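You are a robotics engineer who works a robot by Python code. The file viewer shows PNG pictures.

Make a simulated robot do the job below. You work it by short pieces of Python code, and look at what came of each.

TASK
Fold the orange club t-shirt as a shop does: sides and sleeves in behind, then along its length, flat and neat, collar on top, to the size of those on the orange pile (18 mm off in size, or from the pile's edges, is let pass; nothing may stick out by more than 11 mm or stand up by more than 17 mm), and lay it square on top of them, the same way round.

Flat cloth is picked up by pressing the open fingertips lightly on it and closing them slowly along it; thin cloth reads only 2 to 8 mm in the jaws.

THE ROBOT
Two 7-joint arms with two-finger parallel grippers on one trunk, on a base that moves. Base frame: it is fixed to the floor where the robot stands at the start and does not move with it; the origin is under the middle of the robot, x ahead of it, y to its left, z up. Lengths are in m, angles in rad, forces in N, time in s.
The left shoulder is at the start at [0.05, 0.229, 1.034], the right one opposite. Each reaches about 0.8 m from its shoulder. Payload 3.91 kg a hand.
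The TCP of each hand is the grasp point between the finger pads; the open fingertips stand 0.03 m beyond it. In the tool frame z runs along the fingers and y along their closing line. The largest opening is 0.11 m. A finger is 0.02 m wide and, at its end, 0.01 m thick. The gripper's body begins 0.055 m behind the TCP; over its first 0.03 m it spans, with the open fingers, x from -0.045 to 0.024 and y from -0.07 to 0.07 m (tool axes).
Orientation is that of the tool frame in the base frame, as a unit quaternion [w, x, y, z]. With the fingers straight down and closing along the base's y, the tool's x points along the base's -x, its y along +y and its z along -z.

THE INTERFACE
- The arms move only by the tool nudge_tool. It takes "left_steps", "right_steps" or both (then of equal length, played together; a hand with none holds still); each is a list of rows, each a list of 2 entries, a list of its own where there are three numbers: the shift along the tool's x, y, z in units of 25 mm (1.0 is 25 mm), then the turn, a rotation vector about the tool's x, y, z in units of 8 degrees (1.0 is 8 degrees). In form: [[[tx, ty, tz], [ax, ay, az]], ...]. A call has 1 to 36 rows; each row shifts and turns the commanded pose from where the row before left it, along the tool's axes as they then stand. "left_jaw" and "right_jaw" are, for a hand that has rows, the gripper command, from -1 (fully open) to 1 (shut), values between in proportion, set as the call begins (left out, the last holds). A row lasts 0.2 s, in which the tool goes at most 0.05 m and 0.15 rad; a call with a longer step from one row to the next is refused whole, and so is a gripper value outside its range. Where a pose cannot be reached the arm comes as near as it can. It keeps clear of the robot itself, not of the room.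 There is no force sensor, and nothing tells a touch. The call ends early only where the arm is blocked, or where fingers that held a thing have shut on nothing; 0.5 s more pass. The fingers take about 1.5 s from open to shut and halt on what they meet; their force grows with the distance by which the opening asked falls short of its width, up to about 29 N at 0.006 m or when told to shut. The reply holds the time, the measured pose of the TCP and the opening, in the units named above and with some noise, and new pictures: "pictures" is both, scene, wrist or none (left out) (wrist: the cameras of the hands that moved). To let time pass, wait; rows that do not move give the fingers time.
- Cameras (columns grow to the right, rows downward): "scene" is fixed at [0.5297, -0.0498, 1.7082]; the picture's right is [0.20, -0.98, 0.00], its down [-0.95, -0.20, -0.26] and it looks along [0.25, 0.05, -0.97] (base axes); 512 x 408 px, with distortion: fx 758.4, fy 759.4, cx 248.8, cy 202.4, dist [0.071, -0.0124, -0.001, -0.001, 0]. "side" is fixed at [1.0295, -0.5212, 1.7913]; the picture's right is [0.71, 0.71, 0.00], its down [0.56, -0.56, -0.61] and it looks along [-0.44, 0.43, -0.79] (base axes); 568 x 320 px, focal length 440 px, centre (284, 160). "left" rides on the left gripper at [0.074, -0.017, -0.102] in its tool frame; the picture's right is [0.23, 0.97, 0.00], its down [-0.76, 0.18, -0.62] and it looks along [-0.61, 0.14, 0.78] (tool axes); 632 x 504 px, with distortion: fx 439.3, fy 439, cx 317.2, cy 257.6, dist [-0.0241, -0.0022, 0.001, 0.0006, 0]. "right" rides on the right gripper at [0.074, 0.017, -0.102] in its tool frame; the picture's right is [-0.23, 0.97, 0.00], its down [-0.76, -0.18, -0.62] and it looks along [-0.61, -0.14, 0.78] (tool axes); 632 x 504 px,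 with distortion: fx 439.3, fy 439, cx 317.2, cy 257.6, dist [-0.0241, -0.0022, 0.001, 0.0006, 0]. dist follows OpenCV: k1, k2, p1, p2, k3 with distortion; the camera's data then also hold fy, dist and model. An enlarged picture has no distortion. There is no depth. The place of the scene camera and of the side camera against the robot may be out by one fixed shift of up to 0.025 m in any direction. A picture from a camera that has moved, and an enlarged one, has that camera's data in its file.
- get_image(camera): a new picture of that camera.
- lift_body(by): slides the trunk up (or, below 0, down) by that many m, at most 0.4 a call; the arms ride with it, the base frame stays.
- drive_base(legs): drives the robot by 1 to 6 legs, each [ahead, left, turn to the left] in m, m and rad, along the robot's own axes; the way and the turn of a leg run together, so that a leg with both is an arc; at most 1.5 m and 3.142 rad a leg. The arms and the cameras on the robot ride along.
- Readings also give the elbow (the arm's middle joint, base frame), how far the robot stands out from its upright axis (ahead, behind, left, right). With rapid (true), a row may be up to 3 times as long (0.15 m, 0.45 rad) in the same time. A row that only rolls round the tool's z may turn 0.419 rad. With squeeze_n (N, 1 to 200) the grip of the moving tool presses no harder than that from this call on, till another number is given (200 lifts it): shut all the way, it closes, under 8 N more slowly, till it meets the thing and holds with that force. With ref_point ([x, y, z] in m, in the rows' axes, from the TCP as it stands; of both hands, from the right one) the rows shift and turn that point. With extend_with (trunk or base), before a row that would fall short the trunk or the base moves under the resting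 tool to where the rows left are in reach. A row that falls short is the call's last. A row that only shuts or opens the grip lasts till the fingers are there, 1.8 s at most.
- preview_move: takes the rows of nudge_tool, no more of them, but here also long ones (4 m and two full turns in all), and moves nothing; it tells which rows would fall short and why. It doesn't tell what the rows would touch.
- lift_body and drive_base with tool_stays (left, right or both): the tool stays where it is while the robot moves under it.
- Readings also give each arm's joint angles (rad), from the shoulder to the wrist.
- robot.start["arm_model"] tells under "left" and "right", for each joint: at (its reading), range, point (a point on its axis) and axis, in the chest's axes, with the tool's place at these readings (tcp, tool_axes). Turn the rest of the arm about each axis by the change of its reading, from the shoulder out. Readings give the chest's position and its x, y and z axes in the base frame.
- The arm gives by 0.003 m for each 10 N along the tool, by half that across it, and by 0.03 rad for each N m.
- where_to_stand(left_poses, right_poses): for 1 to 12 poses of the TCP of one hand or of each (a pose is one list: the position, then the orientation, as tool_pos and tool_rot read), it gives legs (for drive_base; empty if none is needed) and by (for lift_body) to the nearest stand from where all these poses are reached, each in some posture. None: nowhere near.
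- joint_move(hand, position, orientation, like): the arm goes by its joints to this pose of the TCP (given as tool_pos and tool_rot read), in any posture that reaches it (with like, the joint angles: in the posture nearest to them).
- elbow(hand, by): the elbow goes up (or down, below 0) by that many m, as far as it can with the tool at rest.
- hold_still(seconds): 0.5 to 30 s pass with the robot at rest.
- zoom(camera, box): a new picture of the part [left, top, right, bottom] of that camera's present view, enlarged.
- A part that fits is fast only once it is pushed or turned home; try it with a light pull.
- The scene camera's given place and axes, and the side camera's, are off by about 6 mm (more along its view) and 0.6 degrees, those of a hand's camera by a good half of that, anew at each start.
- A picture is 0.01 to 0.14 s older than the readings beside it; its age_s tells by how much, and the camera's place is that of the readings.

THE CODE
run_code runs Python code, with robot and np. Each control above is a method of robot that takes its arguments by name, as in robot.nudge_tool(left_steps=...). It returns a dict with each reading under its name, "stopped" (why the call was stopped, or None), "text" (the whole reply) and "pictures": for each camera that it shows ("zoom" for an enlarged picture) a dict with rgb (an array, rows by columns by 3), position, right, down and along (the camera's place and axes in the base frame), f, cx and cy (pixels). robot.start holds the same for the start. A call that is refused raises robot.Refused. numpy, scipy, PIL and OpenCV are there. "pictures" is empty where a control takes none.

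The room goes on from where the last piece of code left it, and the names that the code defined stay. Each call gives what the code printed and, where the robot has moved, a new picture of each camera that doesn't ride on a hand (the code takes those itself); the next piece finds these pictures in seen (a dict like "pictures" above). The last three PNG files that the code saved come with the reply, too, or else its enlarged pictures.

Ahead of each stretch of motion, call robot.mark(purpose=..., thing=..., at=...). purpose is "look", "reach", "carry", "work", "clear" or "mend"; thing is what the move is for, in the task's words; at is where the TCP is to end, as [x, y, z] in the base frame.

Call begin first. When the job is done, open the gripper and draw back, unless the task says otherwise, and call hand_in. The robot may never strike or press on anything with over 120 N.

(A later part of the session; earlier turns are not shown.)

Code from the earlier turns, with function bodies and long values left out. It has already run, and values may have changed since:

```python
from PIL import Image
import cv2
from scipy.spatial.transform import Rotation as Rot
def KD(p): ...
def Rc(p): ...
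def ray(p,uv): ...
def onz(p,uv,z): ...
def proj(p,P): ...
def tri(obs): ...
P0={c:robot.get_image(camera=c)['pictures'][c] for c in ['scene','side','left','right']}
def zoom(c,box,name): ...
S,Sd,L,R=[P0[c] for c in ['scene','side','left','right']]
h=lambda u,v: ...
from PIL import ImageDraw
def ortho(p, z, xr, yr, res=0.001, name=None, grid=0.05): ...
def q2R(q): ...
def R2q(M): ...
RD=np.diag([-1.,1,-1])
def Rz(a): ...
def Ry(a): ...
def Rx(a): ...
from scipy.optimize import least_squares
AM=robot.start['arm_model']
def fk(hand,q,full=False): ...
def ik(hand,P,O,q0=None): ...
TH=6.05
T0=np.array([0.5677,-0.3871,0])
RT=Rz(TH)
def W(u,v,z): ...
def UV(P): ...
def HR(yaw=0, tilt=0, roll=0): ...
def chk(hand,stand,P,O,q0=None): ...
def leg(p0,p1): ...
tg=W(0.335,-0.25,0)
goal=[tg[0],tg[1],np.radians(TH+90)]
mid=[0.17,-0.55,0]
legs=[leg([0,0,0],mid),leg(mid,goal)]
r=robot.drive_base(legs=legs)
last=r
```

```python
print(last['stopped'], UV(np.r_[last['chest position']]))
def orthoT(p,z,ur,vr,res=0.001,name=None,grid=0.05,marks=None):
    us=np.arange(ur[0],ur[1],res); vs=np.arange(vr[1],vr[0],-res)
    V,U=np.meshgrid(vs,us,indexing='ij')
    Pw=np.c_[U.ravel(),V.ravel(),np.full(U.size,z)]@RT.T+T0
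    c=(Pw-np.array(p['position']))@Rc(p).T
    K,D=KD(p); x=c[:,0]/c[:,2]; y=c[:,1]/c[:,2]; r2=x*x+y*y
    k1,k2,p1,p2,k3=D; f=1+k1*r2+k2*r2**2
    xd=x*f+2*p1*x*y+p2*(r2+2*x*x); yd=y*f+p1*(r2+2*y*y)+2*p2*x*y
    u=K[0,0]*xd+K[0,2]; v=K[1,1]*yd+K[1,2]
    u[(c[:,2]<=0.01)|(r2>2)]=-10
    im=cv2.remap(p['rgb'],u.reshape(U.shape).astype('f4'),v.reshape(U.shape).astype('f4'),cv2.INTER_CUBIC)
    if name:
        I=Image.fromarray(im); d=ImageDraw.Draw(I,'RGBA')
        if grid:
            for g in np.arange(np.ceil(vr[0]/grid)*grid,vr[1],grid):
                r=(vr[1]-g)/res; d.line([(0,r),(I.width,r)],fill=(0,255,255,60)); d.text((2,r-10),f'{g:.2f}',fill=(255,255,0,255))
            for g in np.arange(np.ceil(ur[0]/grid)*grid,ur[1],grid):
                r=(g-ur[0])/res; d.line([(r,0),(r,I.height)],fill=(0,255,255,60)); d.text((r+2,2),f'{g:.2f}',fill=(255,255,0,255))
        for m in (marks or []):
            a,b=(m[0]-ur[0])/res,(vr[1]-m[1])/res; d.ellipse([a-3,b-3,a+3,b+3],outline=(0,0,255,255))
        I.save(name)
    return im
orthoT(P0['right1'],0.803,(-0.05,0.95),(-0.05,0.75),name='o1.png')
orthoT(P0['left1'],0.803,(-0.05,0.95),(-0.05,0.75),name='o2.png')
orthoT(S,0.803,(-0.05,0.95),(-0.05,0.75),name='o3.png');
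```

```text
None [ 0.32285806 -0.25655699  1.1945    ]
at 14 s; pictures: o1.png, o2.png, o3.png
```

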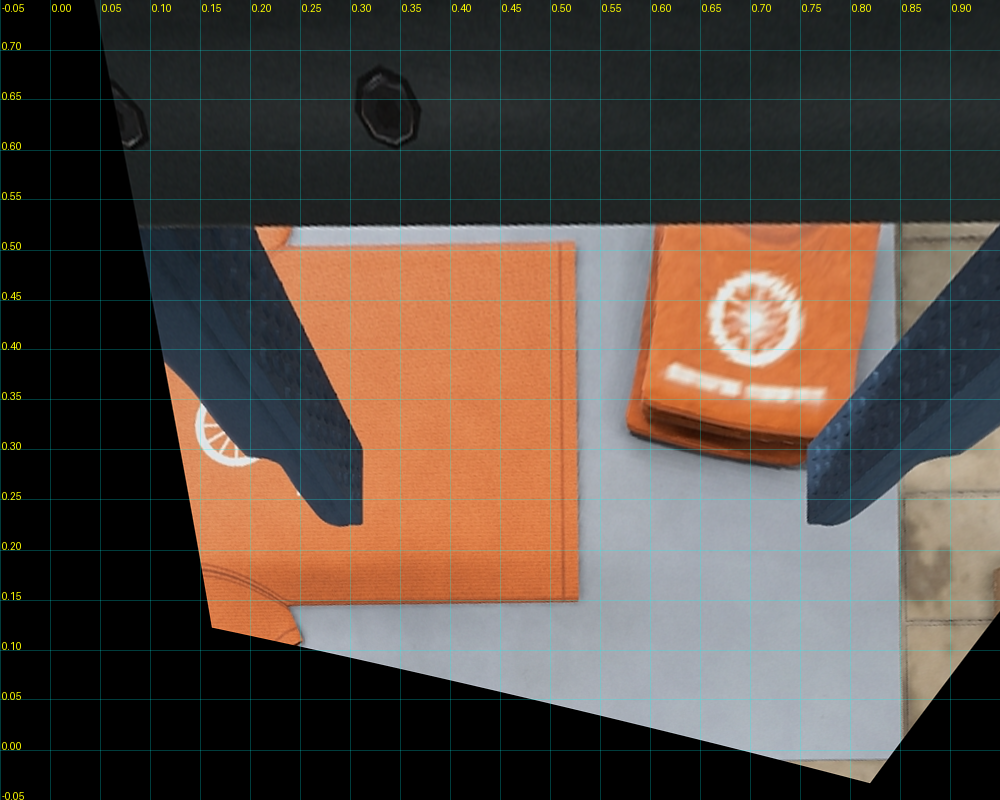

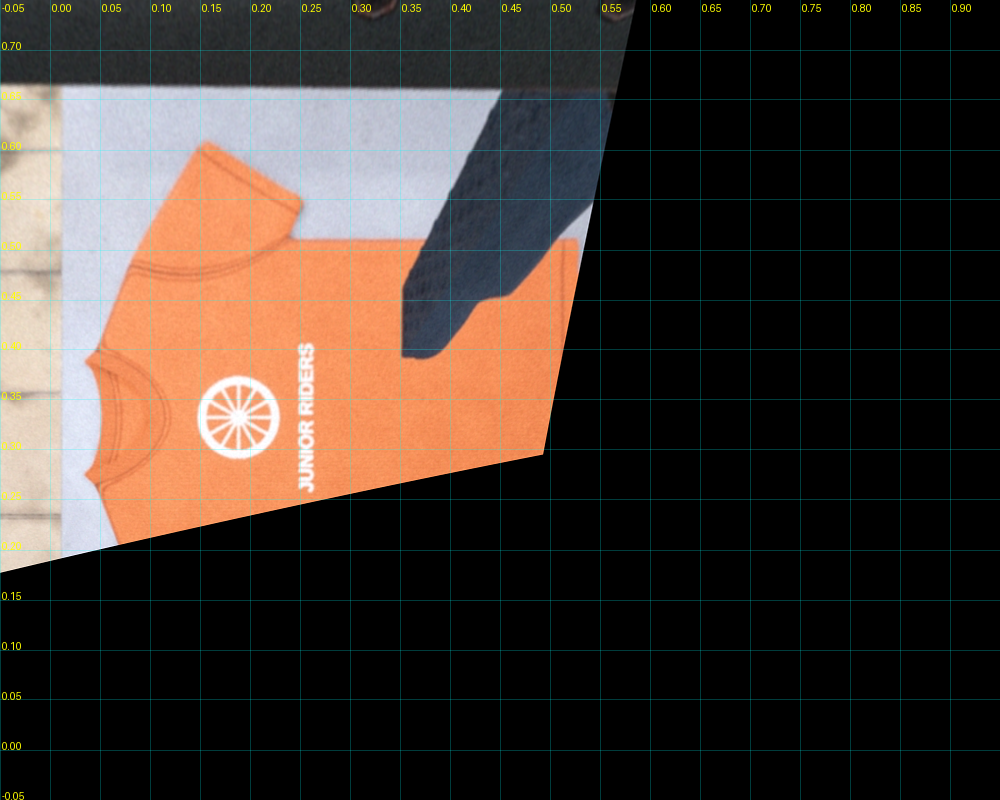

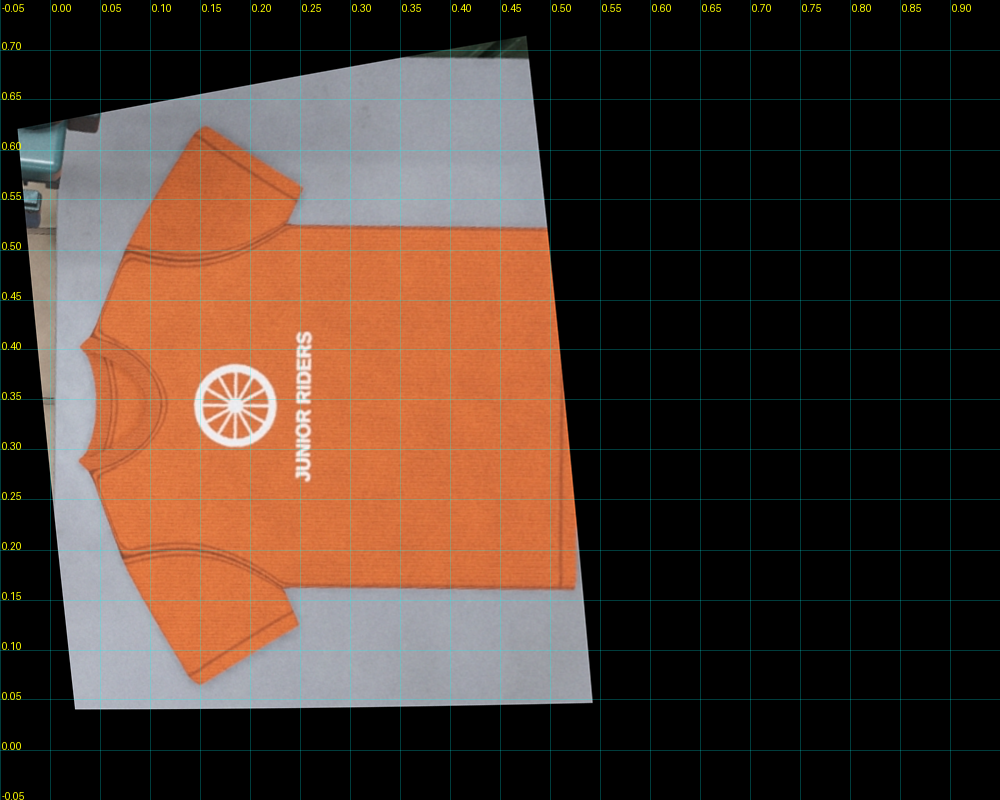

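```python
from scipy.spatial.transform import Slerp
from scipy.interpolate import PchipInterpolator
def pose(r,hand): return np.array(r[hand+'_tool_pos'],float),q2R(r[hand+'_tool_rot'])
CMD={h_:pose(last,h_) for h_ in('left','right')}
def rows_from(start,poses):
    P,O=start; rows=[]
    for p,o in poses:
        rows.append([[float(x) for x in O.T@(p-P)/0.025],[float(x) for x in Rot.from_matrix(O.T@o).as_rotvec()/np.radians(8)]]); P,O=p,o
    return rows
def ease(t,k=0.6): return (1-k)*t+k*(0.5-0.5*np.cos(np.pi*t))
def path(start,wps,n,ts=None,k=0.6):
    Ps=np.array([start[0]]+[w[0] for w in wps]); Os=Rot.from_matrix([start[1]]+[w[1] for w in wps])
    if ts is None:
        d=np.linalg.norm(np.diff(Ps,axis=0),axis=1)+1e-4+0.2*np.array([(Os[i].inv()*Os[i+1]).magnitude() for i in range(len(wps))]); ts=np.r_[0,np.cumsum(d)]/d.sum()
    else: ts=np.r_[0,ts]
    t=np.clip(ease(np.arange(1,n+1)/n,k),0,1)
    Pi=PchipInterpolator(ts,Ps)(t); Oi=Slerp(ts,Os)(np.minimum(t,ts[-1])).as_matrix()
    return list(zip(Pi,Oi))
LOG=[]
def jaw(w): return float(np.clip(1-2*w/0.11,-1,1))
def state(r):
    for h_ in('left','right'):
        p,o=pose(r,h_); print(h_,'uvz',UV(p).round(4),'err mm',((p-CMD[h_][0])@RT*1000).round(1),'rot',np.degrees(Rot.from_matrix(o@CMD[h_][1].T).magnitude()).round(1),'w',r[h_+'_width'],'q',np.round(r[h_+'_joint angles'],2))
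    print('t',r['time'],'stopped',r['stopped'],'chest',UV(r['chest position']).round(4))
def go(left=None,right=None,lw=None,rw=None,preview=False,**kw):
    global last
    a={}
    if left: a['left_steps']=rows_from(CMD['left'],left)
    if right: a['right_steps']=rows_from(CMD['right'],right)
    if preview:
        r=robot.preview_move(**a); print(r['text']); return r
    if lw is not None: a['left_jaw']=jaw(lw)
    if rw is not None: a['right_jaw']=jaw(rw)
    r=robot.nudge_tool(**a,**kw); last=r; LOG.append(r)
    if left: CMD['left']=left[-1]
    if right: CMD['right']=right[-1]
    state(r)
    extra=[l for l in r['text'].split('\n') if not any(l.startswith(s) for s in('time','left_','right_','trunk','robot x','stands','chest'))]
    if extra: print(extra)
    return r
def snap(tag,cams=('left','right'),save=True):
    for c in cams:
        p=robot.get_image(camera=c)['pictures'][c]; P0[c+tag]=p
        if save and c in('left','right'): Image.fromarray(p['rgb']).save(c+'.png')
def fl(P): return [float(x) for x in P]
Lp=path(CMD['left'],[(W(0.16,0.16,1.08),HR(0,12))],8); Rp=path(CMD['right'],[(W(0.505,0.12,1.11),HR(0,20))],8)
go(Lp,Rp,preview=True)
robot.mark(purpose='reach',thing='orange club t-shirt',at=fl(Rp[-1][0]))
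go(Lp,Rp)
snap('2',('left','right','scene','side'))
```

```text
every row is in reach
left uvz [0.1597 0.1601 1.0791] err mm [-0.3  0.1 -0.9] rot 0.1 w 0.11 q [ 2.11  0.79 -1.95  2.1  -1.44  1.34 -1.88]
right uvz [0.5046 0.12   1.11  ] err mm [-0.4 -0.   0. ] rot 0.4 w 0.11 q [ 2.24  0.91 -1.93  2.31 -1.49  1.36 -1.79]
t 16.1 stopped None chest [ 0.3226 -0.2566  1.1948]
["left joints allow a turn about the tool's z of: [1.047, -5.061]", "right joints allow a turn about the tool's z of: [4.887, -1.222]"]
at 16 s; pictures: scene, side, left.png, right.png
```

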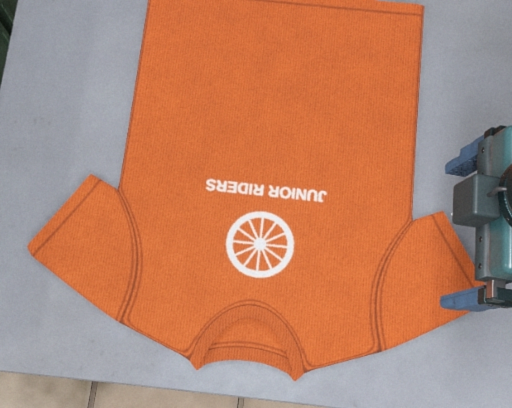

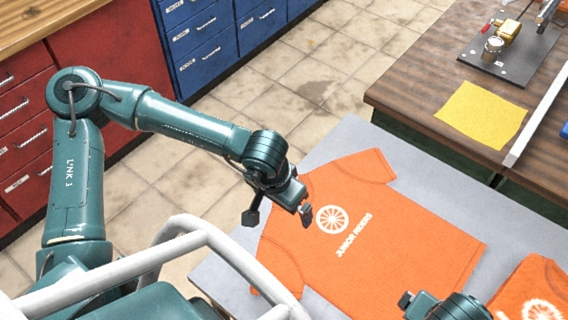

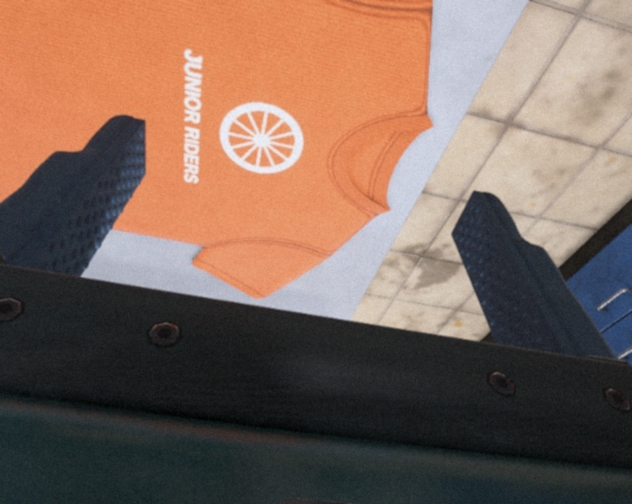

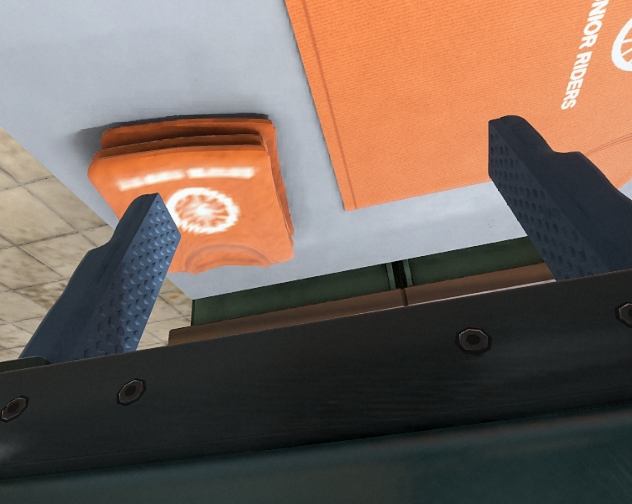

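```python
P0['pile2']=zoom('right',[70,90,320,290],'z1.png')
P0['pileS2']=zoom('side',[470,240,568,320],'z2.png')
def feat(im):
    f=im.astype('f4'); s=f.sum(2)+1
    return cv2.GaussianBlur(((f[...,0]-f[...,2])/s).astype('f4'),(0,0),1.2)
UR,VR=(-0.05,0.65),(-0.05,0.75)
ref=feat(orthoT(P0['scene'],0.803,UR,VR))
LM=dict(logo=(0.185,0.344),Lout=(0.152,0.622),Lin=(0.25,0.561),Rout=(0.147,0.066),Rin=(0.247,0.127),hemR=(0.523,0.161),Lcol=(0.03,0.404),Rcol=(0.028,0.286),Lpit=(0.235,0.525),Rpit=(0.234,0.163),txt1=(0.255,0.41),txt2=(0.255,0.275))
OBS={}
for cam in ['scene','side','left','right','left1','right1','left2','right2','side2']:
    p=P0[cam]; im=orthoT(p,0.803,UR,VR); F=feat(im); ok=(im.astype(int).sum(2)>200)
    for k,(u,v) in LM.items():
        a,b=int(round((u-UR[0])*1000)),int(round((VR[1]-v)*1000)); w=30 if k=='logo' else (8 if k=='hemR' else 15); s=26
        T=ref[b-w:b+w+1,a-w:a+w+1]; Sx=F[b-w-s:b+w+s+1,a-w-s:a+w+s+1]
        M=cv2.matchTemplate(Sx,T,cv2.TM_CCOEFF_NORMED); _,mx,_,(i,j)=cv2.minMaxLoc(M)
        if mx<0.9 or min(i,j)==0 or max(i,j)==2*s: continue
        if ok[b+j-s-w:b+j-s+w,a+i-s-w:a+i-s+w].mean()<0.99: continue
        di=0.5*(M[j,i-1]-M[j,i+1])/(M[j,i-1]-2*M[j,i]+M[j,i+1]); dj=0.5*(M[j-1,i]-M[j+1,i])/(M[j-1,i]-2*M[j,i]+M[j+1,i])
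        du,dv=(i+di-s)/1000,-(j+dj-s)/1000
        OBS[(cam,k)]=proj(p,W(u+du,v+dv,0.803))[0]
        if cam!='scene': print(cam,k,round(mx,2),round(du*1000,1),round(dv*1000,1))
```

```text
z1.png (504, 632, 3) {'position': array([ 1.0504, -0.3194,  1.1804]), 'right': array([-0.9904,  0.1121,  0.0811]), 'down': array([0.1279, 0.5186, 0.8453]), 'along': array([ 0.0527,  0.8476, -0.528 ]), 'f': 1092.7, 'cx': 624.2, 'cy': 423.1, 'age_s': 0.033}
z2.png (320, 568, 3) {'position': array([ 1.0295, -0.5212,  1.7913]), 'right': array([0.7053, 0.7089, 0.    ]), 'down': array([ 0.5594, -0.5566, -0.6142]), 'along': array([-0.4354,  0.4332, -0.7892]), 'f': 1758.4, 'cx': -568.0, 'cy': -320.0, 'age_s': 0.033}
side logo 0.95 -8.3 -0.9
side Lout 0.98 -10.9 -1.6
side Lin 0.99 -11.8 0.4
side Rout 0.99 -4.0 -1.3
side Rin 0.99 -5.1 -0.8
side Lcol 0.99 -7.8 -3.9
side Rcol 0.99 -6.0 -3.7
side Lpit 0.97 -10.7 -1.0
side Rpit 0.99 -4.9 -1.5
side txt1 0.98 -9.0 0.5
side txt2 0.97 -7.1 -0.7
left Lout 1.0 -10.8 -9.9
left Lcol 1.0 -7.1 -7.6
left Lpit 0.99 -11.6 -7.5
right Rcol 1.0 -12.0 -5.6
left1 logo 0.99 3.1 -11.9
left1 Lout 0.99 2.2 -15.6
left1 Lin 1.0 1.3 -13.1
left1 Lcol 1.0 5.0 -15.0
left1 Rcol 1.0 5.8 -13.4
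left1 Lpit 0.99 1.8 -13.9
left1 txt1 1.0 2.0 -11.6
left1 txt2 0.98 3.1 -10.1
right1 hemR 1.0 3.2 -12.3
right1 Lpit 0.98 -0.4 -21.0
right1 Rpit 1.0 4.8 -18.2
left2 logo 0.99 4.7 -13.1
left2 Lout 0.98 6.0 -16.6
left2 Lin 0.99 4.2 -13.1
left2 Lcol 0.99 7.1 -17.5
left2 Rcol 1.0 7.6 -15.1
left2 Lpit 0.99 3.9 -16.7
left2 txt1 1.0 3.8 -12.8
left2 txt2 0.99 4.5 -11.8
right2 txt1 0.99 -0.6 -17.5
side2 logo 0.96 -8.3 -0.9
side2 Lout 0.98 -10.9 -1.7
side2 Lin 0.99 -11.6 0.2
side2 Rout 0.97 -3.5 -2.7
side2 Rin 0.96 -5.2 1.1
side2 Lpit 0.97 -10.6 -1.0
side2 Rpit 0.99 -4.8 -1.5
side2 txt1 0.98 -9.0 0.5
side2 txt2 0.97 -7.2 -0.7
at 16 s; pictures: z1.png, z2.png
```

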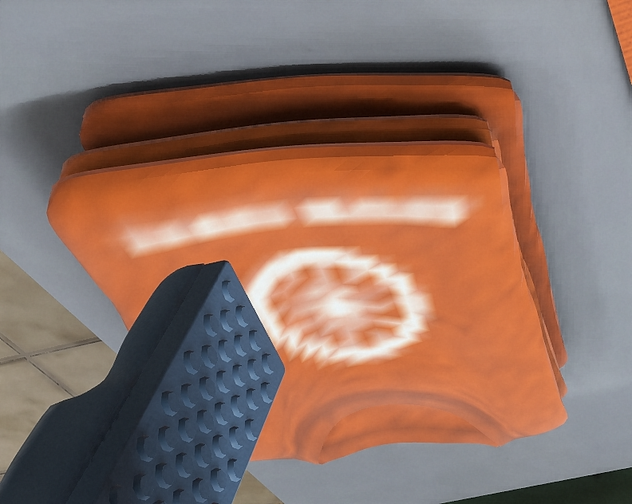

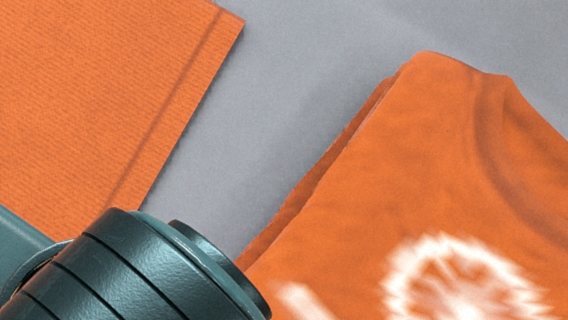

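```python
names=list(LM)
def base_cam(c): return c.rstrip('0123456789')
def corr(p,rv,t,drift=None):
    # rv,t in camera axes
    R0=Rc(p); Rn=Rot.from_rotvec(rv).as_matrix().T@R0; pos=np.array(p['position'])+R0.T@t
    if drift is not None:
        c=W(0.32,-0.25,0); Rd=Rot.from_rotvec([0,0,drift[2]]).as_matrix()
        pos=c+Rd@(pos-c)+np.array([drift[0],drift[1],0]); Rn=Rn@Rd.T
    q=dict(p); q['position']=pos; q['right'],q['down'],q['along']=Rn; return q
CN=['scene','side','left','right']
def unpack(x):
    cams={c:(x[6*i:6*i+3],x[6*i+3:6*i+6]) for i,c in enumerate(CN)}
    return cams,x[24:27],x[27],x[28:31],x[31:].reshape(-1,2)
def getcam(x,c):
    cams,dr,z,sh,pts=unpack(x); b=base_cam(c)
    q=corr(P0[c],*cams[b],drift=dr if c in('left','right') else None)   # frame = as reported now
    if b in('scene','side'): q['position']=q['position']+sh
    return q
def res(x):
    cams,dr,z,sh,pts=unpack(x); out=[]; cc={}
    for (c,k),uv in OBS.items():
        if c=='side2': continue
        if c not in cc: cc[c]=getcam(x,c)
        e=proj(cc[c],W(*pts[names.index(k)],z))[0]-uv
        out+=list(e/(0.4 if base_cam(c) in('scene','side') else 1.0))
    for c in CN:
        f=1 if c in('scene','side') else 0.55
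        out+=list(cams[c][0]/(np.radians(0.6)*f*0.7))+list(cams[c][1]/(np.array([.004,.004,.006])*f))
    out+=list(dr/np.array([.02,.02,.02]))+list(sh/np.array([.02,.02,.012]))
    return np.array(out)
x0=np.r_[np.zeros(27),0.803,np.zeros(3),np.array([LM[k] for k in names]).ravel()]
sol=least_squares(res,x0,loss='soft_l1',x_scale=0.01); XB=sol.x
cams,dr,zc,sh,pts=unpack(XB); cov=np.linalg.inv(sol.jac.T@sol.jac)
print('z',zc,np.sqrt(cov[27,27]),'drift',dr,'shift',sh,'rms',np.sqrt(np.mean(sol.fun**2)))
for c in CN: print(c,np.degrees(cams[c][0]).round(2),(cams[c][1]*1000).round(1))
for k,p in zip(names,pts): print(k,p.round(4))
def C(p,b):
    cams,dr,z,sh,pts=unpack(XB); q=corr(p,*cams[b])
    if b in('scene','side'): q['position']=q['position']+sh
    return q
# finger tips in the hand cameras
for h_ in('left','right'):
    P,O=pose(last,h_); T=np.array([[x,y,0.03] for y in(-.055,.055) for x in(-.01,.01)])
    print(h_,proj(P0[h_+'2'],P+T@O.T).round(0).tolist(),proj(C(P0[h_+'2'],h_),P+T@O.T).round(0).tolist())
```

```text
z 0.7999096773633856 0.002089542446952062 drift [ 0.01204513 -0.00555083  0.00035579] shift [ 0.00876954 -0.0100592  -0.00277595] rms 0.606080236279927
scene [-0.16  0.02 -0.66] [1.  1.7 0.6]
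side [-0.12  0.04  0.11] [ 1.9  0.1 -1.2]
left [ 0.08  0.06 -0.08] [ 1.1 -0.4 -2.2]
right [-0.18 -0.14  0.08] [-0.5  0.7  2.2]
logo [0.1886 0.3309]
Lout [0.1528 0.6077]
Lin [0.251  0.5481]
Rout [0.154  0.0525]
Rin [0.2532 0.1145]
hemR [0.5283 0.1519]
Lcol [0.0334 0.3888]
Rcol [0.0327 0.2709]
Lpit [0.2365 0.5118]
Rpit [0.2399 0.1501]
txt1 [0.2576 0.3977]
txt2 [0.2593 0.2627]
left [[155.0, 185.0], [156.0, 130.0], [454.0, 244.0], [478.0, 199.0]] [[154.0, 187.0], [154.0, 133.0], [449.0, 246.0], [472.0, 202.0]]
right [[179.0, 242.0], [155.0, 197.0], [481.0, 184.0], [481.0, 128.0]] [[180.0, 239.0], [155.0, 193.0], [486.0, 179.0], [487.0, 122.0]]
at 16 s; pictures: none, as the robot has not moved
```

```python
a=robot.zoom(camera='left',box=[90,95,216,196])['pictures']['zoom']; b=robot.zoom(camera='left',box=[410,170,536,271])['pictures']['zoom']
c=robot.zoom(camera='right',box=[100,170,226,271])['pictures']['zoom']; d=robot.zoom(camera='right',box=[440,100,566,201])['pictures']['zoom']
ZF=[a,b,c,d]
Image.fromarray(np.vstack([np.hstack([a['rgb'],b['rgb']]),np.hstack([c['rgb'],d['rgb']])])).save('z1.png')
# pile logo
def logo_c(p,z):
    im=orthoT(p,z,(0.55,0.9),(0.25,0.65)); return im
ims=[logo_c(C(P0['right1'],'right'),0.845),logo_c(C(P0['pile2'],'right'),0.845),logo_c(C(P0['pileS2'],'side'),0.845)]
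Image.fromarray(np.hstack(ims)).resize((1575,600),Image.LANCZOS).save('o1.png')
```

```text
at 16 s; pictures: z1.png, o1.png
```

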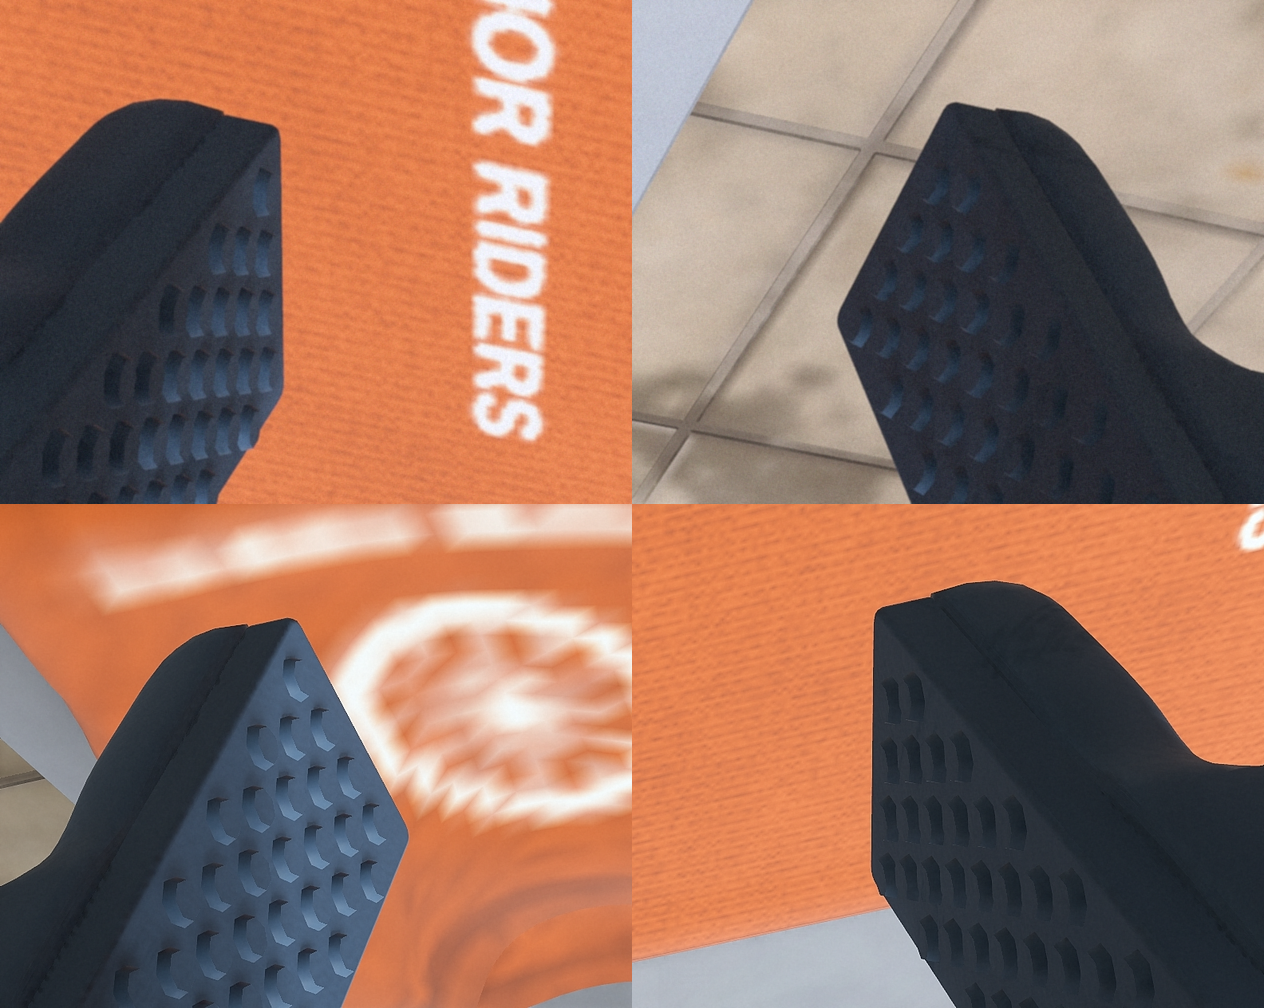

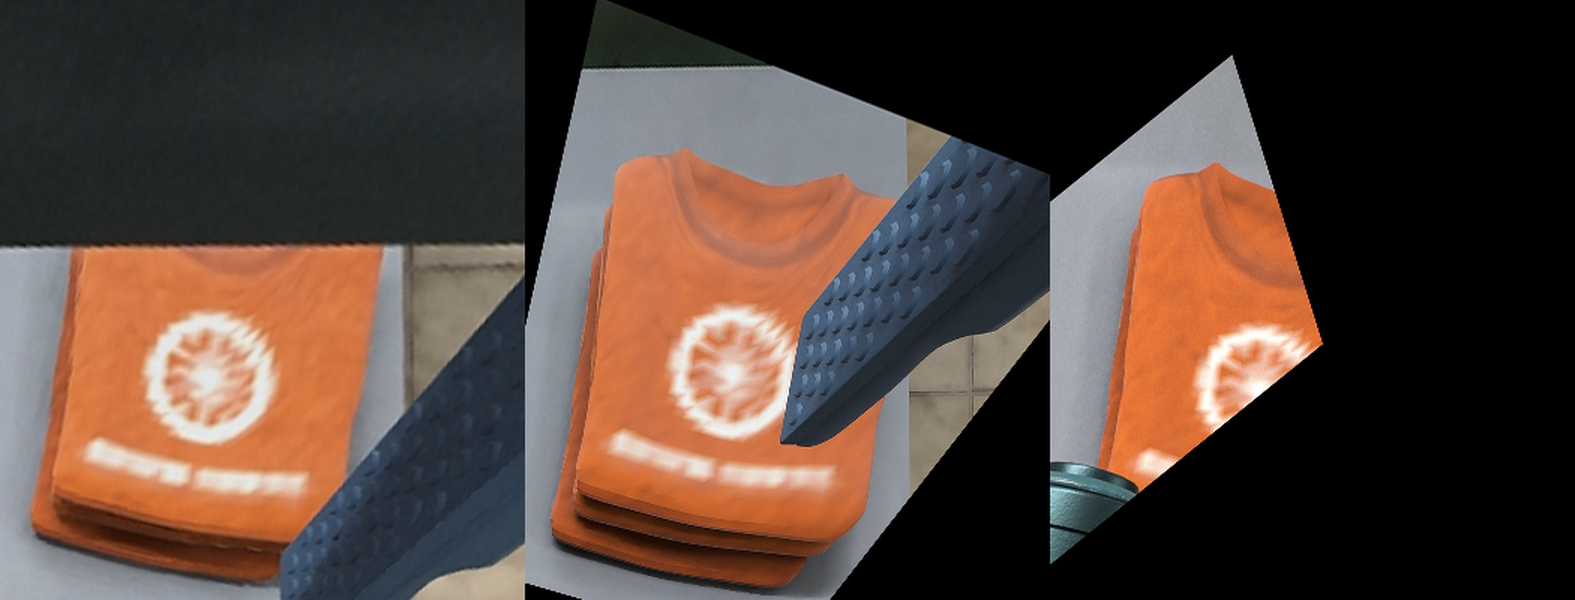

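```python
FO=[('left',ZF[0],(.01,-.055),(279,127)),('left',ZF[0],(-.01,-.055),(284,391)),('left',ZF[1],(.01,.055),(318,101)),('left',ZF[1],(-.01,.055),(205,321)),
('right',ZF[2],(.01,-.055),(293,113)),('right',ZF[2],(-.01,-.055),(410,334)),('right',ZF[3],(.01,.055),(243,106)),('right',ZF[3],(-.01,.055),(239,369))]
HP={h_:pose(last,h_) for h_ in('left','right')}
def res2(x):
    out=list(res(x[:-3])); cams=unpack(x[:-3])[0]; ex,ey,ez=x[-3:]
    for h_,p,(fx,fy),uv in FO:
        P,O=HP[h_]; X=P+O@np.array([fx+np.sign(fx)*ex,fy+np.sign(fy)*ey,0.03+ez])
        out+=list((proj(corr(p,*cams[h_]),X)[0]-uv)/6)
    return np.r_[out,x[-3:]/np.array([.001,.001,.0007])]
sol=least_squares(res2,np.r_[XB,0,0,0],loss='soft_l1',x_scale=0.01); XB=sol.x[:-3]
cams,dr,zc,sh,pts=unpack(XB); cov=np.linalg.inv(sol.jac.T@sol.jac)
print('z',zc,np.sqrt(cov[27,27]),'drift',dr,'shift',sh,'rms',np.sqrt(np.mean(sol.fun**2)),sol.x[-3:])
for c in CN: print(c,np.degrees(cams[c][0]).round(2),(cams[c][1]*1000).round(1))
PT=dict(zip(names,pts))
for k,p in PT.items(): print(k,p.round(4))
XOLD=x=sol.x
def o2px(p,a,b): return proj(p,W(0.55+a/1500,0.65-b/1500,0.845))[0]
pr1,pp2,ps2=C(P0['right1'],'right'),C(P0['pile2'],'right'),C(P0['pileS2'],'side')
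ims=[logo_c(p,0.85) for p in(pr1,pp2,ps2)]
orthoT(pr1,0.85,(0.55,0.9),(0.25,0.65),res=0.0005,name='o1.png');orthoT(pp2,0.85,(0.55,0.9),(0.25,0.65),res=0.0005,name='o2.png');orthoT(ps2,0.85,(0.55,0.9),(0.25,0.65),res=0.0005,name='o3.png');
```

```text
z 0.8000925602704596 0.001774170538215556 drift [ 0.0052028  -0.00203454 -0.00016209] shift [ 0.00529426 -0.00619924  0.00037943] rms 0.6690971561712966 [-3.41574585e-04  8.36026320e-04  9.29836981e-05]
scene [-0.08  0.08 -0.51] [0.  2.1 0.4]
side [-0.17  0.11  0.23] [ 1.6  0.6 -3.4]
left [ 0.07 -0.05  0.04] [2.4 3.6 0. ]
right [-0.39 -0.07  0.33] [-1.5  1.3 -0.1]
logo [0.187  0.3354]
Lout [0.1518 0.6133]
Lin [0.2502 0.5532]
Rout [0.1515 0.0561]
Rin [0.2512 0.118 ]
hemR [0.5278 0.1545]
Lcol [0.0315 0.394 ]
Rcol [0.0303 0.2756]
Lpit [0.2356 0.5168]
Rpit [0.2381 0.1538]
txt1 [0.2565 0.4022]
txt2 [0.2577 0.2668]
at 16 s; pictures: o1.png, o2.png, o3.png
```

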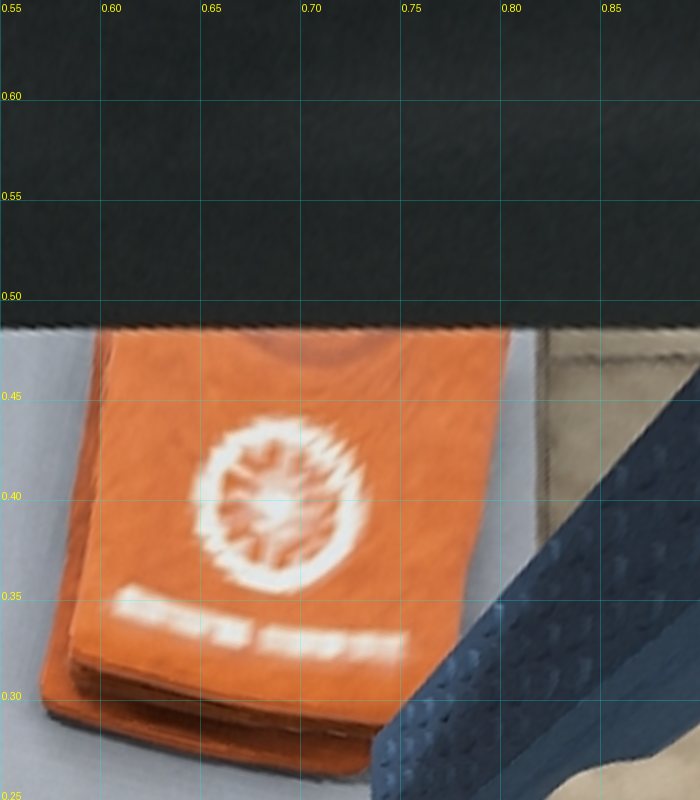

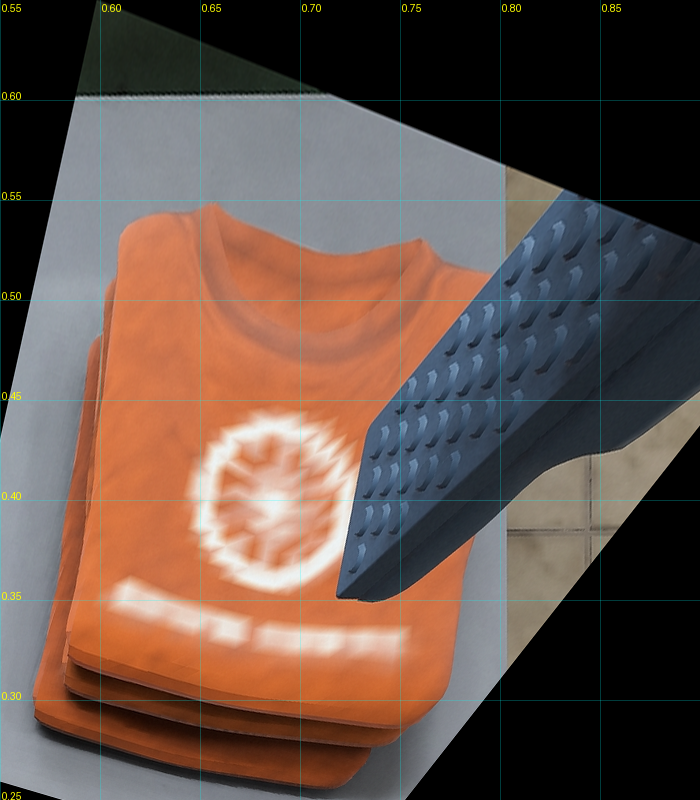

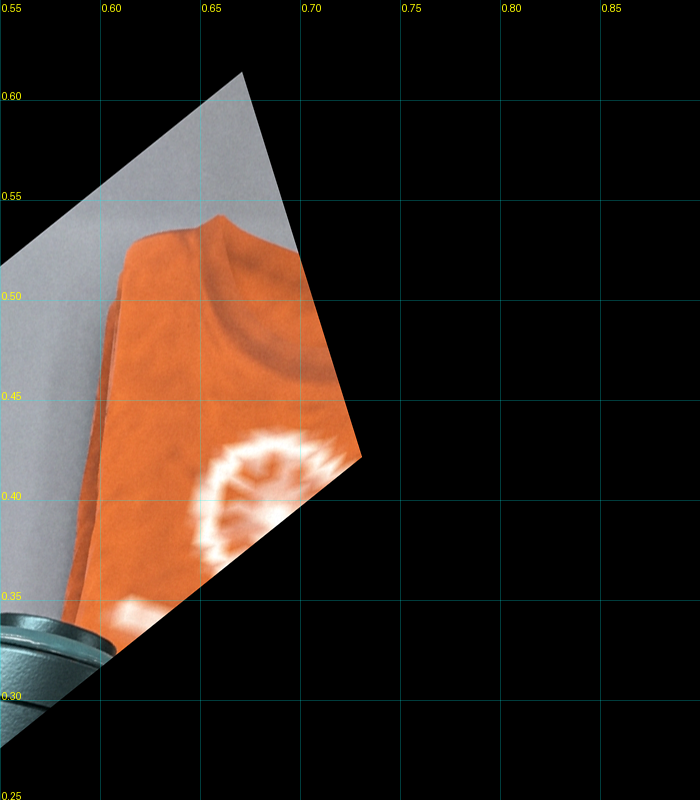

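```python
gL=np.array([0.1696,0.086]); gR=np.array([0.495,0.168])
Lp=path(CMD['left'],[(W(*gL,0.848),HR(31,0))],12); Rp=path(CMD['right'],[(W(*gR,0.848),HR(0,0))],12)
r=go(Lp,Rp,preview=True)
if 'every row' in r['text']:
    robot.mark(purpose='reach',thing='orange club t-shirt',at=fl(W(*gR,0.83)))
    go(Lp,Rp,lw=0.042,rw=0.042)
    snap('3',('left','right','scene','side'))
```

```text
every row is in reach
left uvz [0.1698 0.0865 0.8474] err mm [ 0.2  0.5 -0.6] rot 0.1 w 0.0419 q [ 1.61  0.68 -2.2   2.1  -1.88  1.04 -1.1 ]
right uvz [0.4939 0.1679 0.8481] err mm [-1.1 -0.1  0.1] rot 0.4 w 0.0416 q [ 1.63  0.61 -2.17  1.79 -1.65  1.01 -1.96]
t 18.8 stopped None chest [ 0.3226 -0.2566  1.1952]
["left joints allow a turn about the tool's z of: [1.92, -4.189]", "right joints allow a turn about the tool's z of: [4.887, -1.047]"]
at 19 s; pictures: scene, side, left.png, right.png
```

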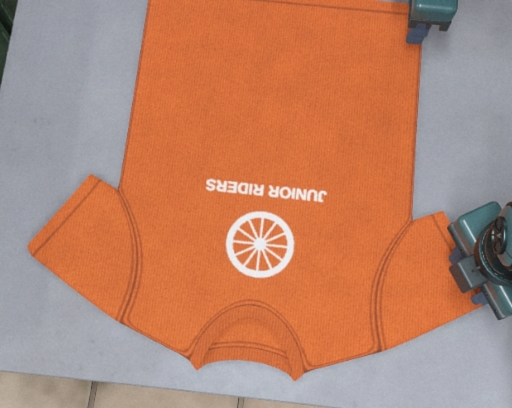

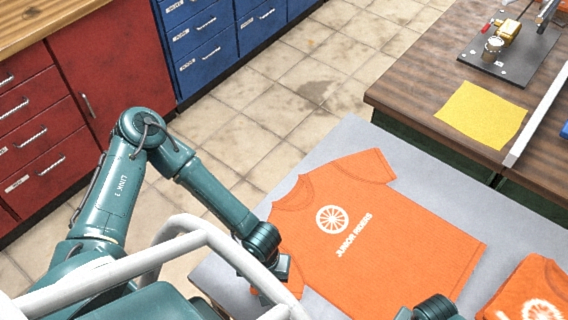

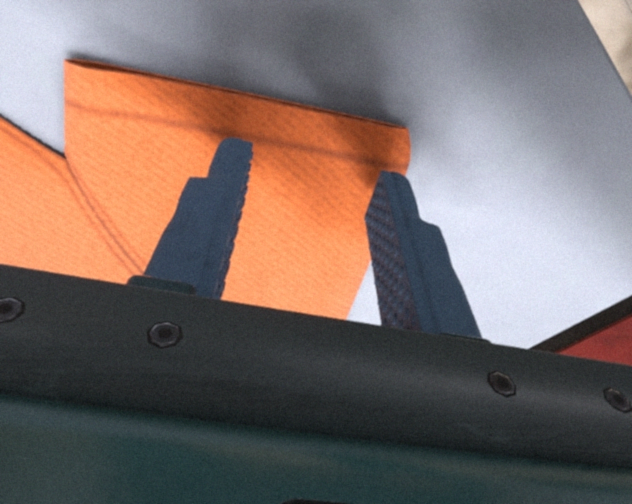

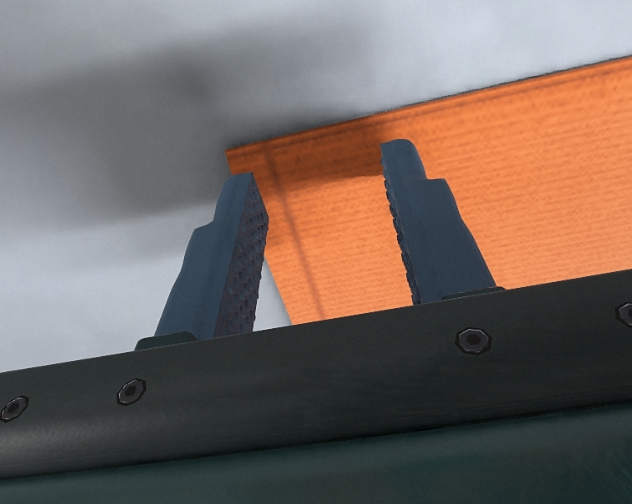

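```python
pl,pr=C(P0['left3'],'left'),C(P0['right3'],'right')
for z in(0.794,0.797,0.8,0.803):
    A=UV(onz(pl,[(65,60),(409,128),(65,157)],z)); B=UV(onz(pr,[(225,151)],z))
    print(z,A[:,:2].round(4).tolist(),np.linalg.norm(A[0]-A[1]).round(4),B[:,:2].round(4))
print(np.linalg.norm(PT['Rin']-PT['Rout']))
def foot(h_,w=None,Pose=None):
    P,O=Pose or pose(last,h_); w=last[h_+'_width'] if w is None else w
    return [UV(P+O@np.array([x,s*(w/2+d),0.03]))[:2] for s in(-1,1) for d in(0,0.01) for x in(-.01,.01)]
orthoT(pl,0.8,(0.1,0.28),(0.02,0.16),res=0.0003,name='o1.png',grid=0.02,marks=foot('left'))
orthoT(pr,0.8,(0.41,0.59),(0.1,0.24),res=0.0003,name='o2.png',grid=0.02,marks=foot('right'))
zoom('left',[50,30,200,150],'z1.png');
```

```text
0.794 [[0.2546, 0.1202], [0.1509, 0.054], [0.2386, 0.1548]] 0.1229 [[0.5298 0.1588]]
0.797 [[0.2539, 0.1185], [0.1522, 0.0536], [0.2382, 0.1525]] 0.1206 [[0.5288 0.1576]]
0.8 [[0.2532, 0.1168], [0.1535, 0.0532], [0.2378, 0.1501]] 0.1183 [[0.5278 0.1564]]
0.803 [[0.2526, 0.1151], [0.1549, 0.0528], [0.2375, 0.1478]] 0.1159 [[0.5268 0.1552]]
0.1173958451954559
z1.png (504, 632, 3) {'position': array([ 0.7865, -0.3322,  0.9495]), 'right': array([-0.64  , -0.7684, -0.001 ]), 'down': array([-0.6009,  0.4997,  0.6239]), 'along': array([-0.4788,  0.3999, -0.7815]), 'f': 1783.5, 'cx': 1107.8, 'cy': 943.4, 'age_s': 0.018}
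at 19 s; pictures: o1.png, o2.png, z1.png
```

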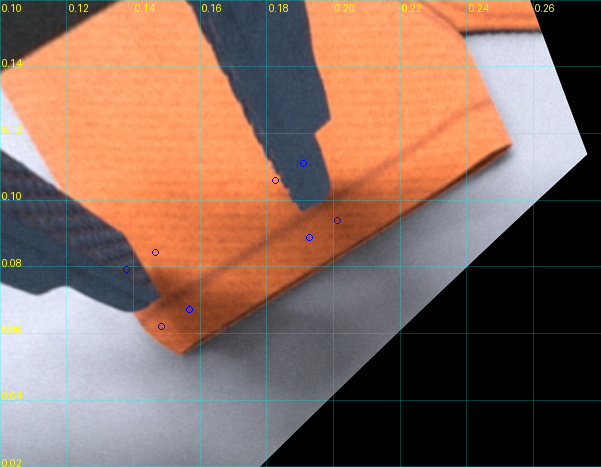

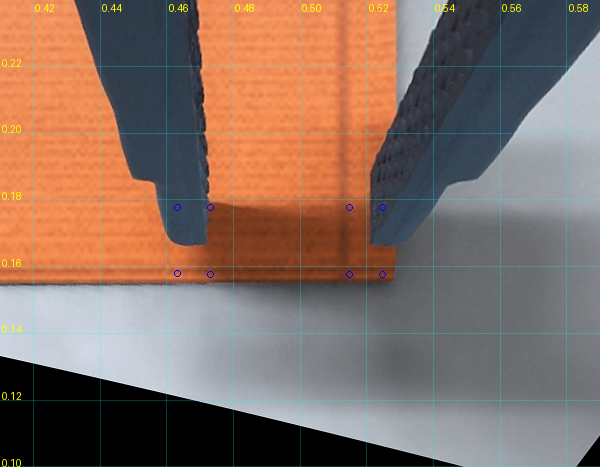

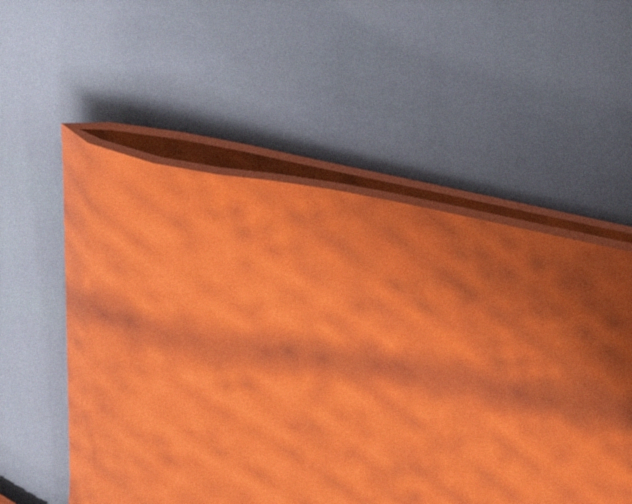

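```python
gL=np.array([0.171,0.086]); gR=np.array([0.496,0.1695])
go(path(CMD['left'],[(W(*gL,0.827),HR(31,0))],4),path(CMD['right'],[(W(*gR,0.827),HR(0,0))],4))
snap('4')
```

```text
left uvz [0.1709 0.0866 0.8299] err mm [-0.1  0.6  2.9] rot 0.4 w 0.0419 q [ 1.56  0.66 -2.21  2.06 -1.92  1.02 -1.09]
right uvz [0.4952 0.1695 0.8336] err mm [-0.8  0.   6.6] rot 0.3 w 0.0417 q [ 1.6   0.6  -2.18  1.75 -1.67  0.99 -1.96]
t 19.8 stopped None chest [ 0.3226 -0.2583  1.1959]
["left joints allow a turn about the tool's z of: [1.92, -4.363]", "right joints allow a turn about the tool's z of: [5.061, -1.047]"]
at 21 s; pictures: scene, side, left.png, right.png
```

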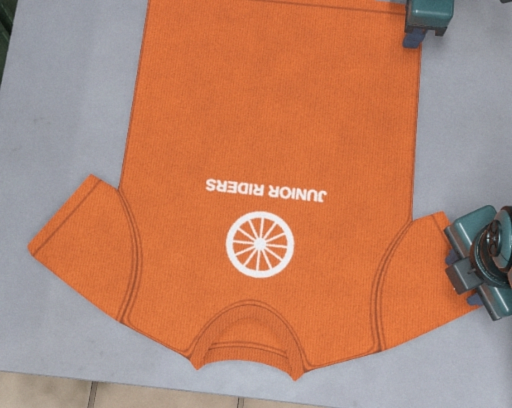

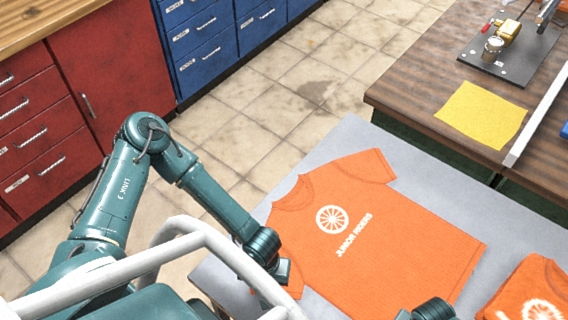

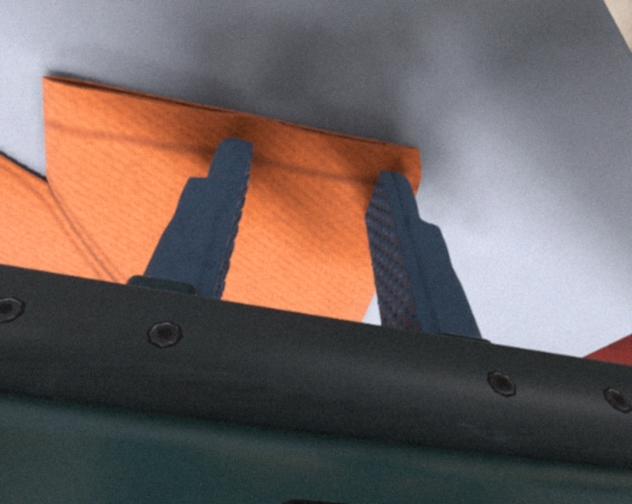

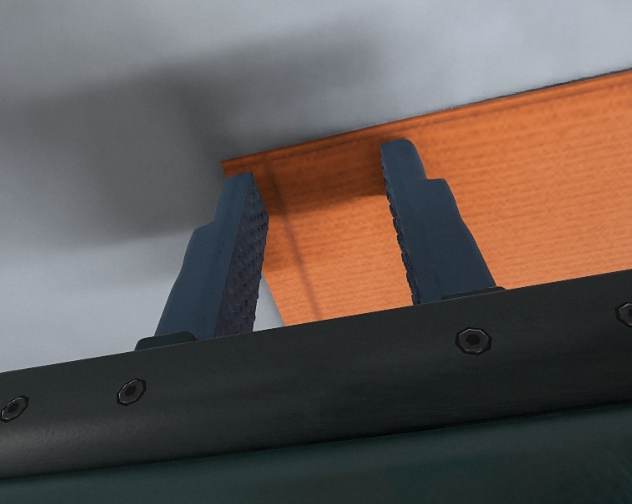

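```python
robot.mark(purpose='work',thing='orange club t-shirt',at=fl(W(*gR,0.832)))
e1=np.array([np.cos(np.radians(31)),np.sin(np.radians(31))])
for w in(0.032,0.022,0.012):
    s=(0.042-w)/2
    go([(W(*(gL+s*e1),0.8288),HR(31,0))],[(W(gR[0]-s,gR[1],0.832),HR(0,0))],lw=w,rw=w)
snap('5')
```

```text
left uvz [0.1753 0.0896 0.8301] err mm [0.  1.  1.3] rot 0.2 w 0.0319 q [ 1.56  0.64 -2.2   2.05 -1.9   1.02 -1.1 ]
right uvz [0.4906 0.1698 0.8341] err mm [-0.4  0.3  2.1] rot 0.3 w 0.0317 q [ 1.6   0.59 -2.17  1.76 -1.67  0.99 -1.96]
t 21.9 stopped None chest [ 0.3227 -0.2571  1.1952]
["left joints allow a turn about the tool's z of: [1.92, -4.363]", "right joints allow a turn about the tool's z of: [5.061, -1.047]"]
left uvz [0.1794 0.092  0.8299] err mm [-0.2  0.9  1.1] rot 0.3 w 0.0218 q [ 1.56  0.63 -2.19  2.04 -1.9   1.02 -1.08]
right uvz [0.4857 0.1692 0.834 ] err mm [-0.3 -0.3  2. ] rot 0.3 w 0.0218 q [ 1.59  0.58 -2.17  1.76 -1.68  0.99 -1.94]
t 22.6 stopped None chest [ 0.3226 -0.257   1.1953]
["left joints allow a turn about the tool's z of: [1.92, -4.363]", "right joints allow a turn about the tool's z of: [5.061, -1.047]"]
left uvz [0.1833 0.0941 0.8302] err mm [-0.5  0.4  1.4] rot 0.3 w 0.012 q [ 1.56  0.62 -2.18  2.03 -1.89  1.03 -1.08]
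right uvz [0.4808 0.1702 0.834 ] err mm [-0.2  0.7  2. ] rot 0.5 w 0.0121 q [ 1.59  0.56 -2.17  1.74 -1.66  1.   -1.94]
t 23.5 stopped None chest [ 0.3227 -0.2571  1.1953]
["left joints allow a turn about the tool's z of: [1.92, -4.887]", "right joints allow a turn about the tool's z of: [4.887, -1.047]"]
at 24 s; pictures: scene, side, left.png, right.png
```

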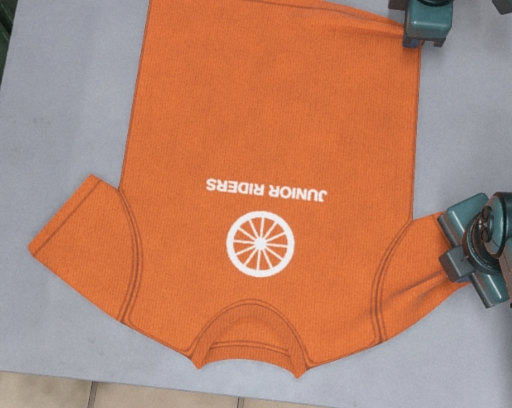

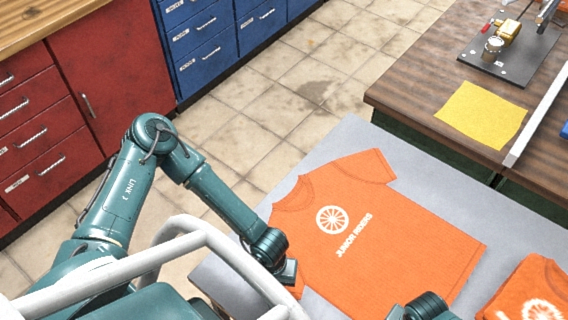

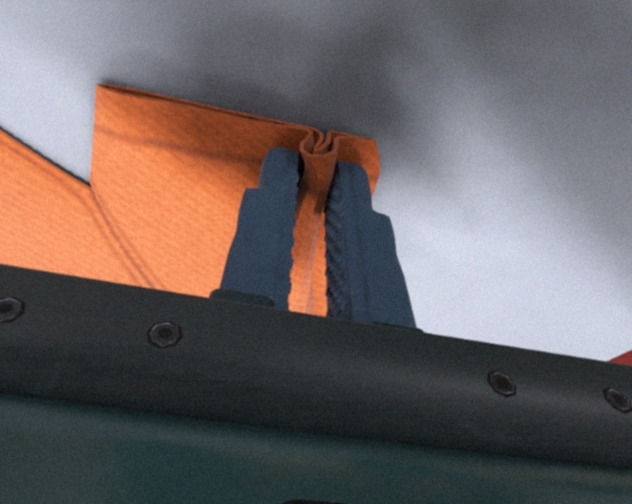

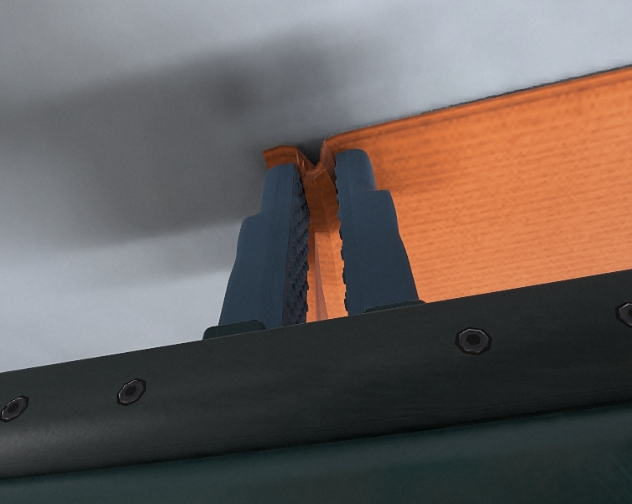

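```python
s=0.018
go([(W(*(gL+s*e1),0.8292),HR(31,0))]*2,[(W(gR[0]-s,gR[1],0.8325),HR(0,0))]*2,lw=0,rw=0)
pL=gL+s*e1; pR=np.array([gR[0]-s,gR[1]])
Lp=path(CMD['left'],[(W(pL[0],pL[1]+0.02,0.98),HR(25,0))],7); Rp=path(CMD['right'],[(W(pR[0],pR[1]-0.005,0.925),HR(0,0))],7)
go(Lp,Rp)
snap('6')
```

```text
left uvz [0.1862 0.0955 0.8301] err mm [-0.2  0.2  0.9] rot 0.4 w 0.0044 q [ 1.56  0.61 -2.18  2.02 -1.89  1.03 -1.08]
right uvz [0.4771 0.1698 0.8343] err mm [-0.9  0.3  1.8] rot 0.3 w 0.0035 q [ 1.59  0.56 -2.16  1.75 -1.67  0.99 -1.93]
t 24.4 stopped None chest [ 0.3226 -0.257   1.1953]
["left joints allow a turn about the tool's z of: [1.92, -4.887]", "right joints allow a turn about the tool's z of: [4.887, -1.047]"]
left uvz [0.1864 0.1154 0.9803] err mm [-0.   0.1  0.3] rot 0.6 w 0.0043 q [ 1.88  0.7  -2.    2.12 -1.49  1.25 -1.33]
right uvz [0.478  0.1644 0.9247] err mm [-0.  -0.1 -0.3] rot 0.3 w 0.0035 q [ 1.78  0.64 -2.1   1.89 -1.52  1.14 -1.95]
t 26.4 stopped None chest [ 0.3228 -0.2565  1.1938]
["left joints allow a turn about the tool's z of: [1.571, -4.538]", "right joints allow a turn about the tool's z of: [5.061, -1.047]"]
at 27 s; pictures: scene, side, left.png, right.png
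```

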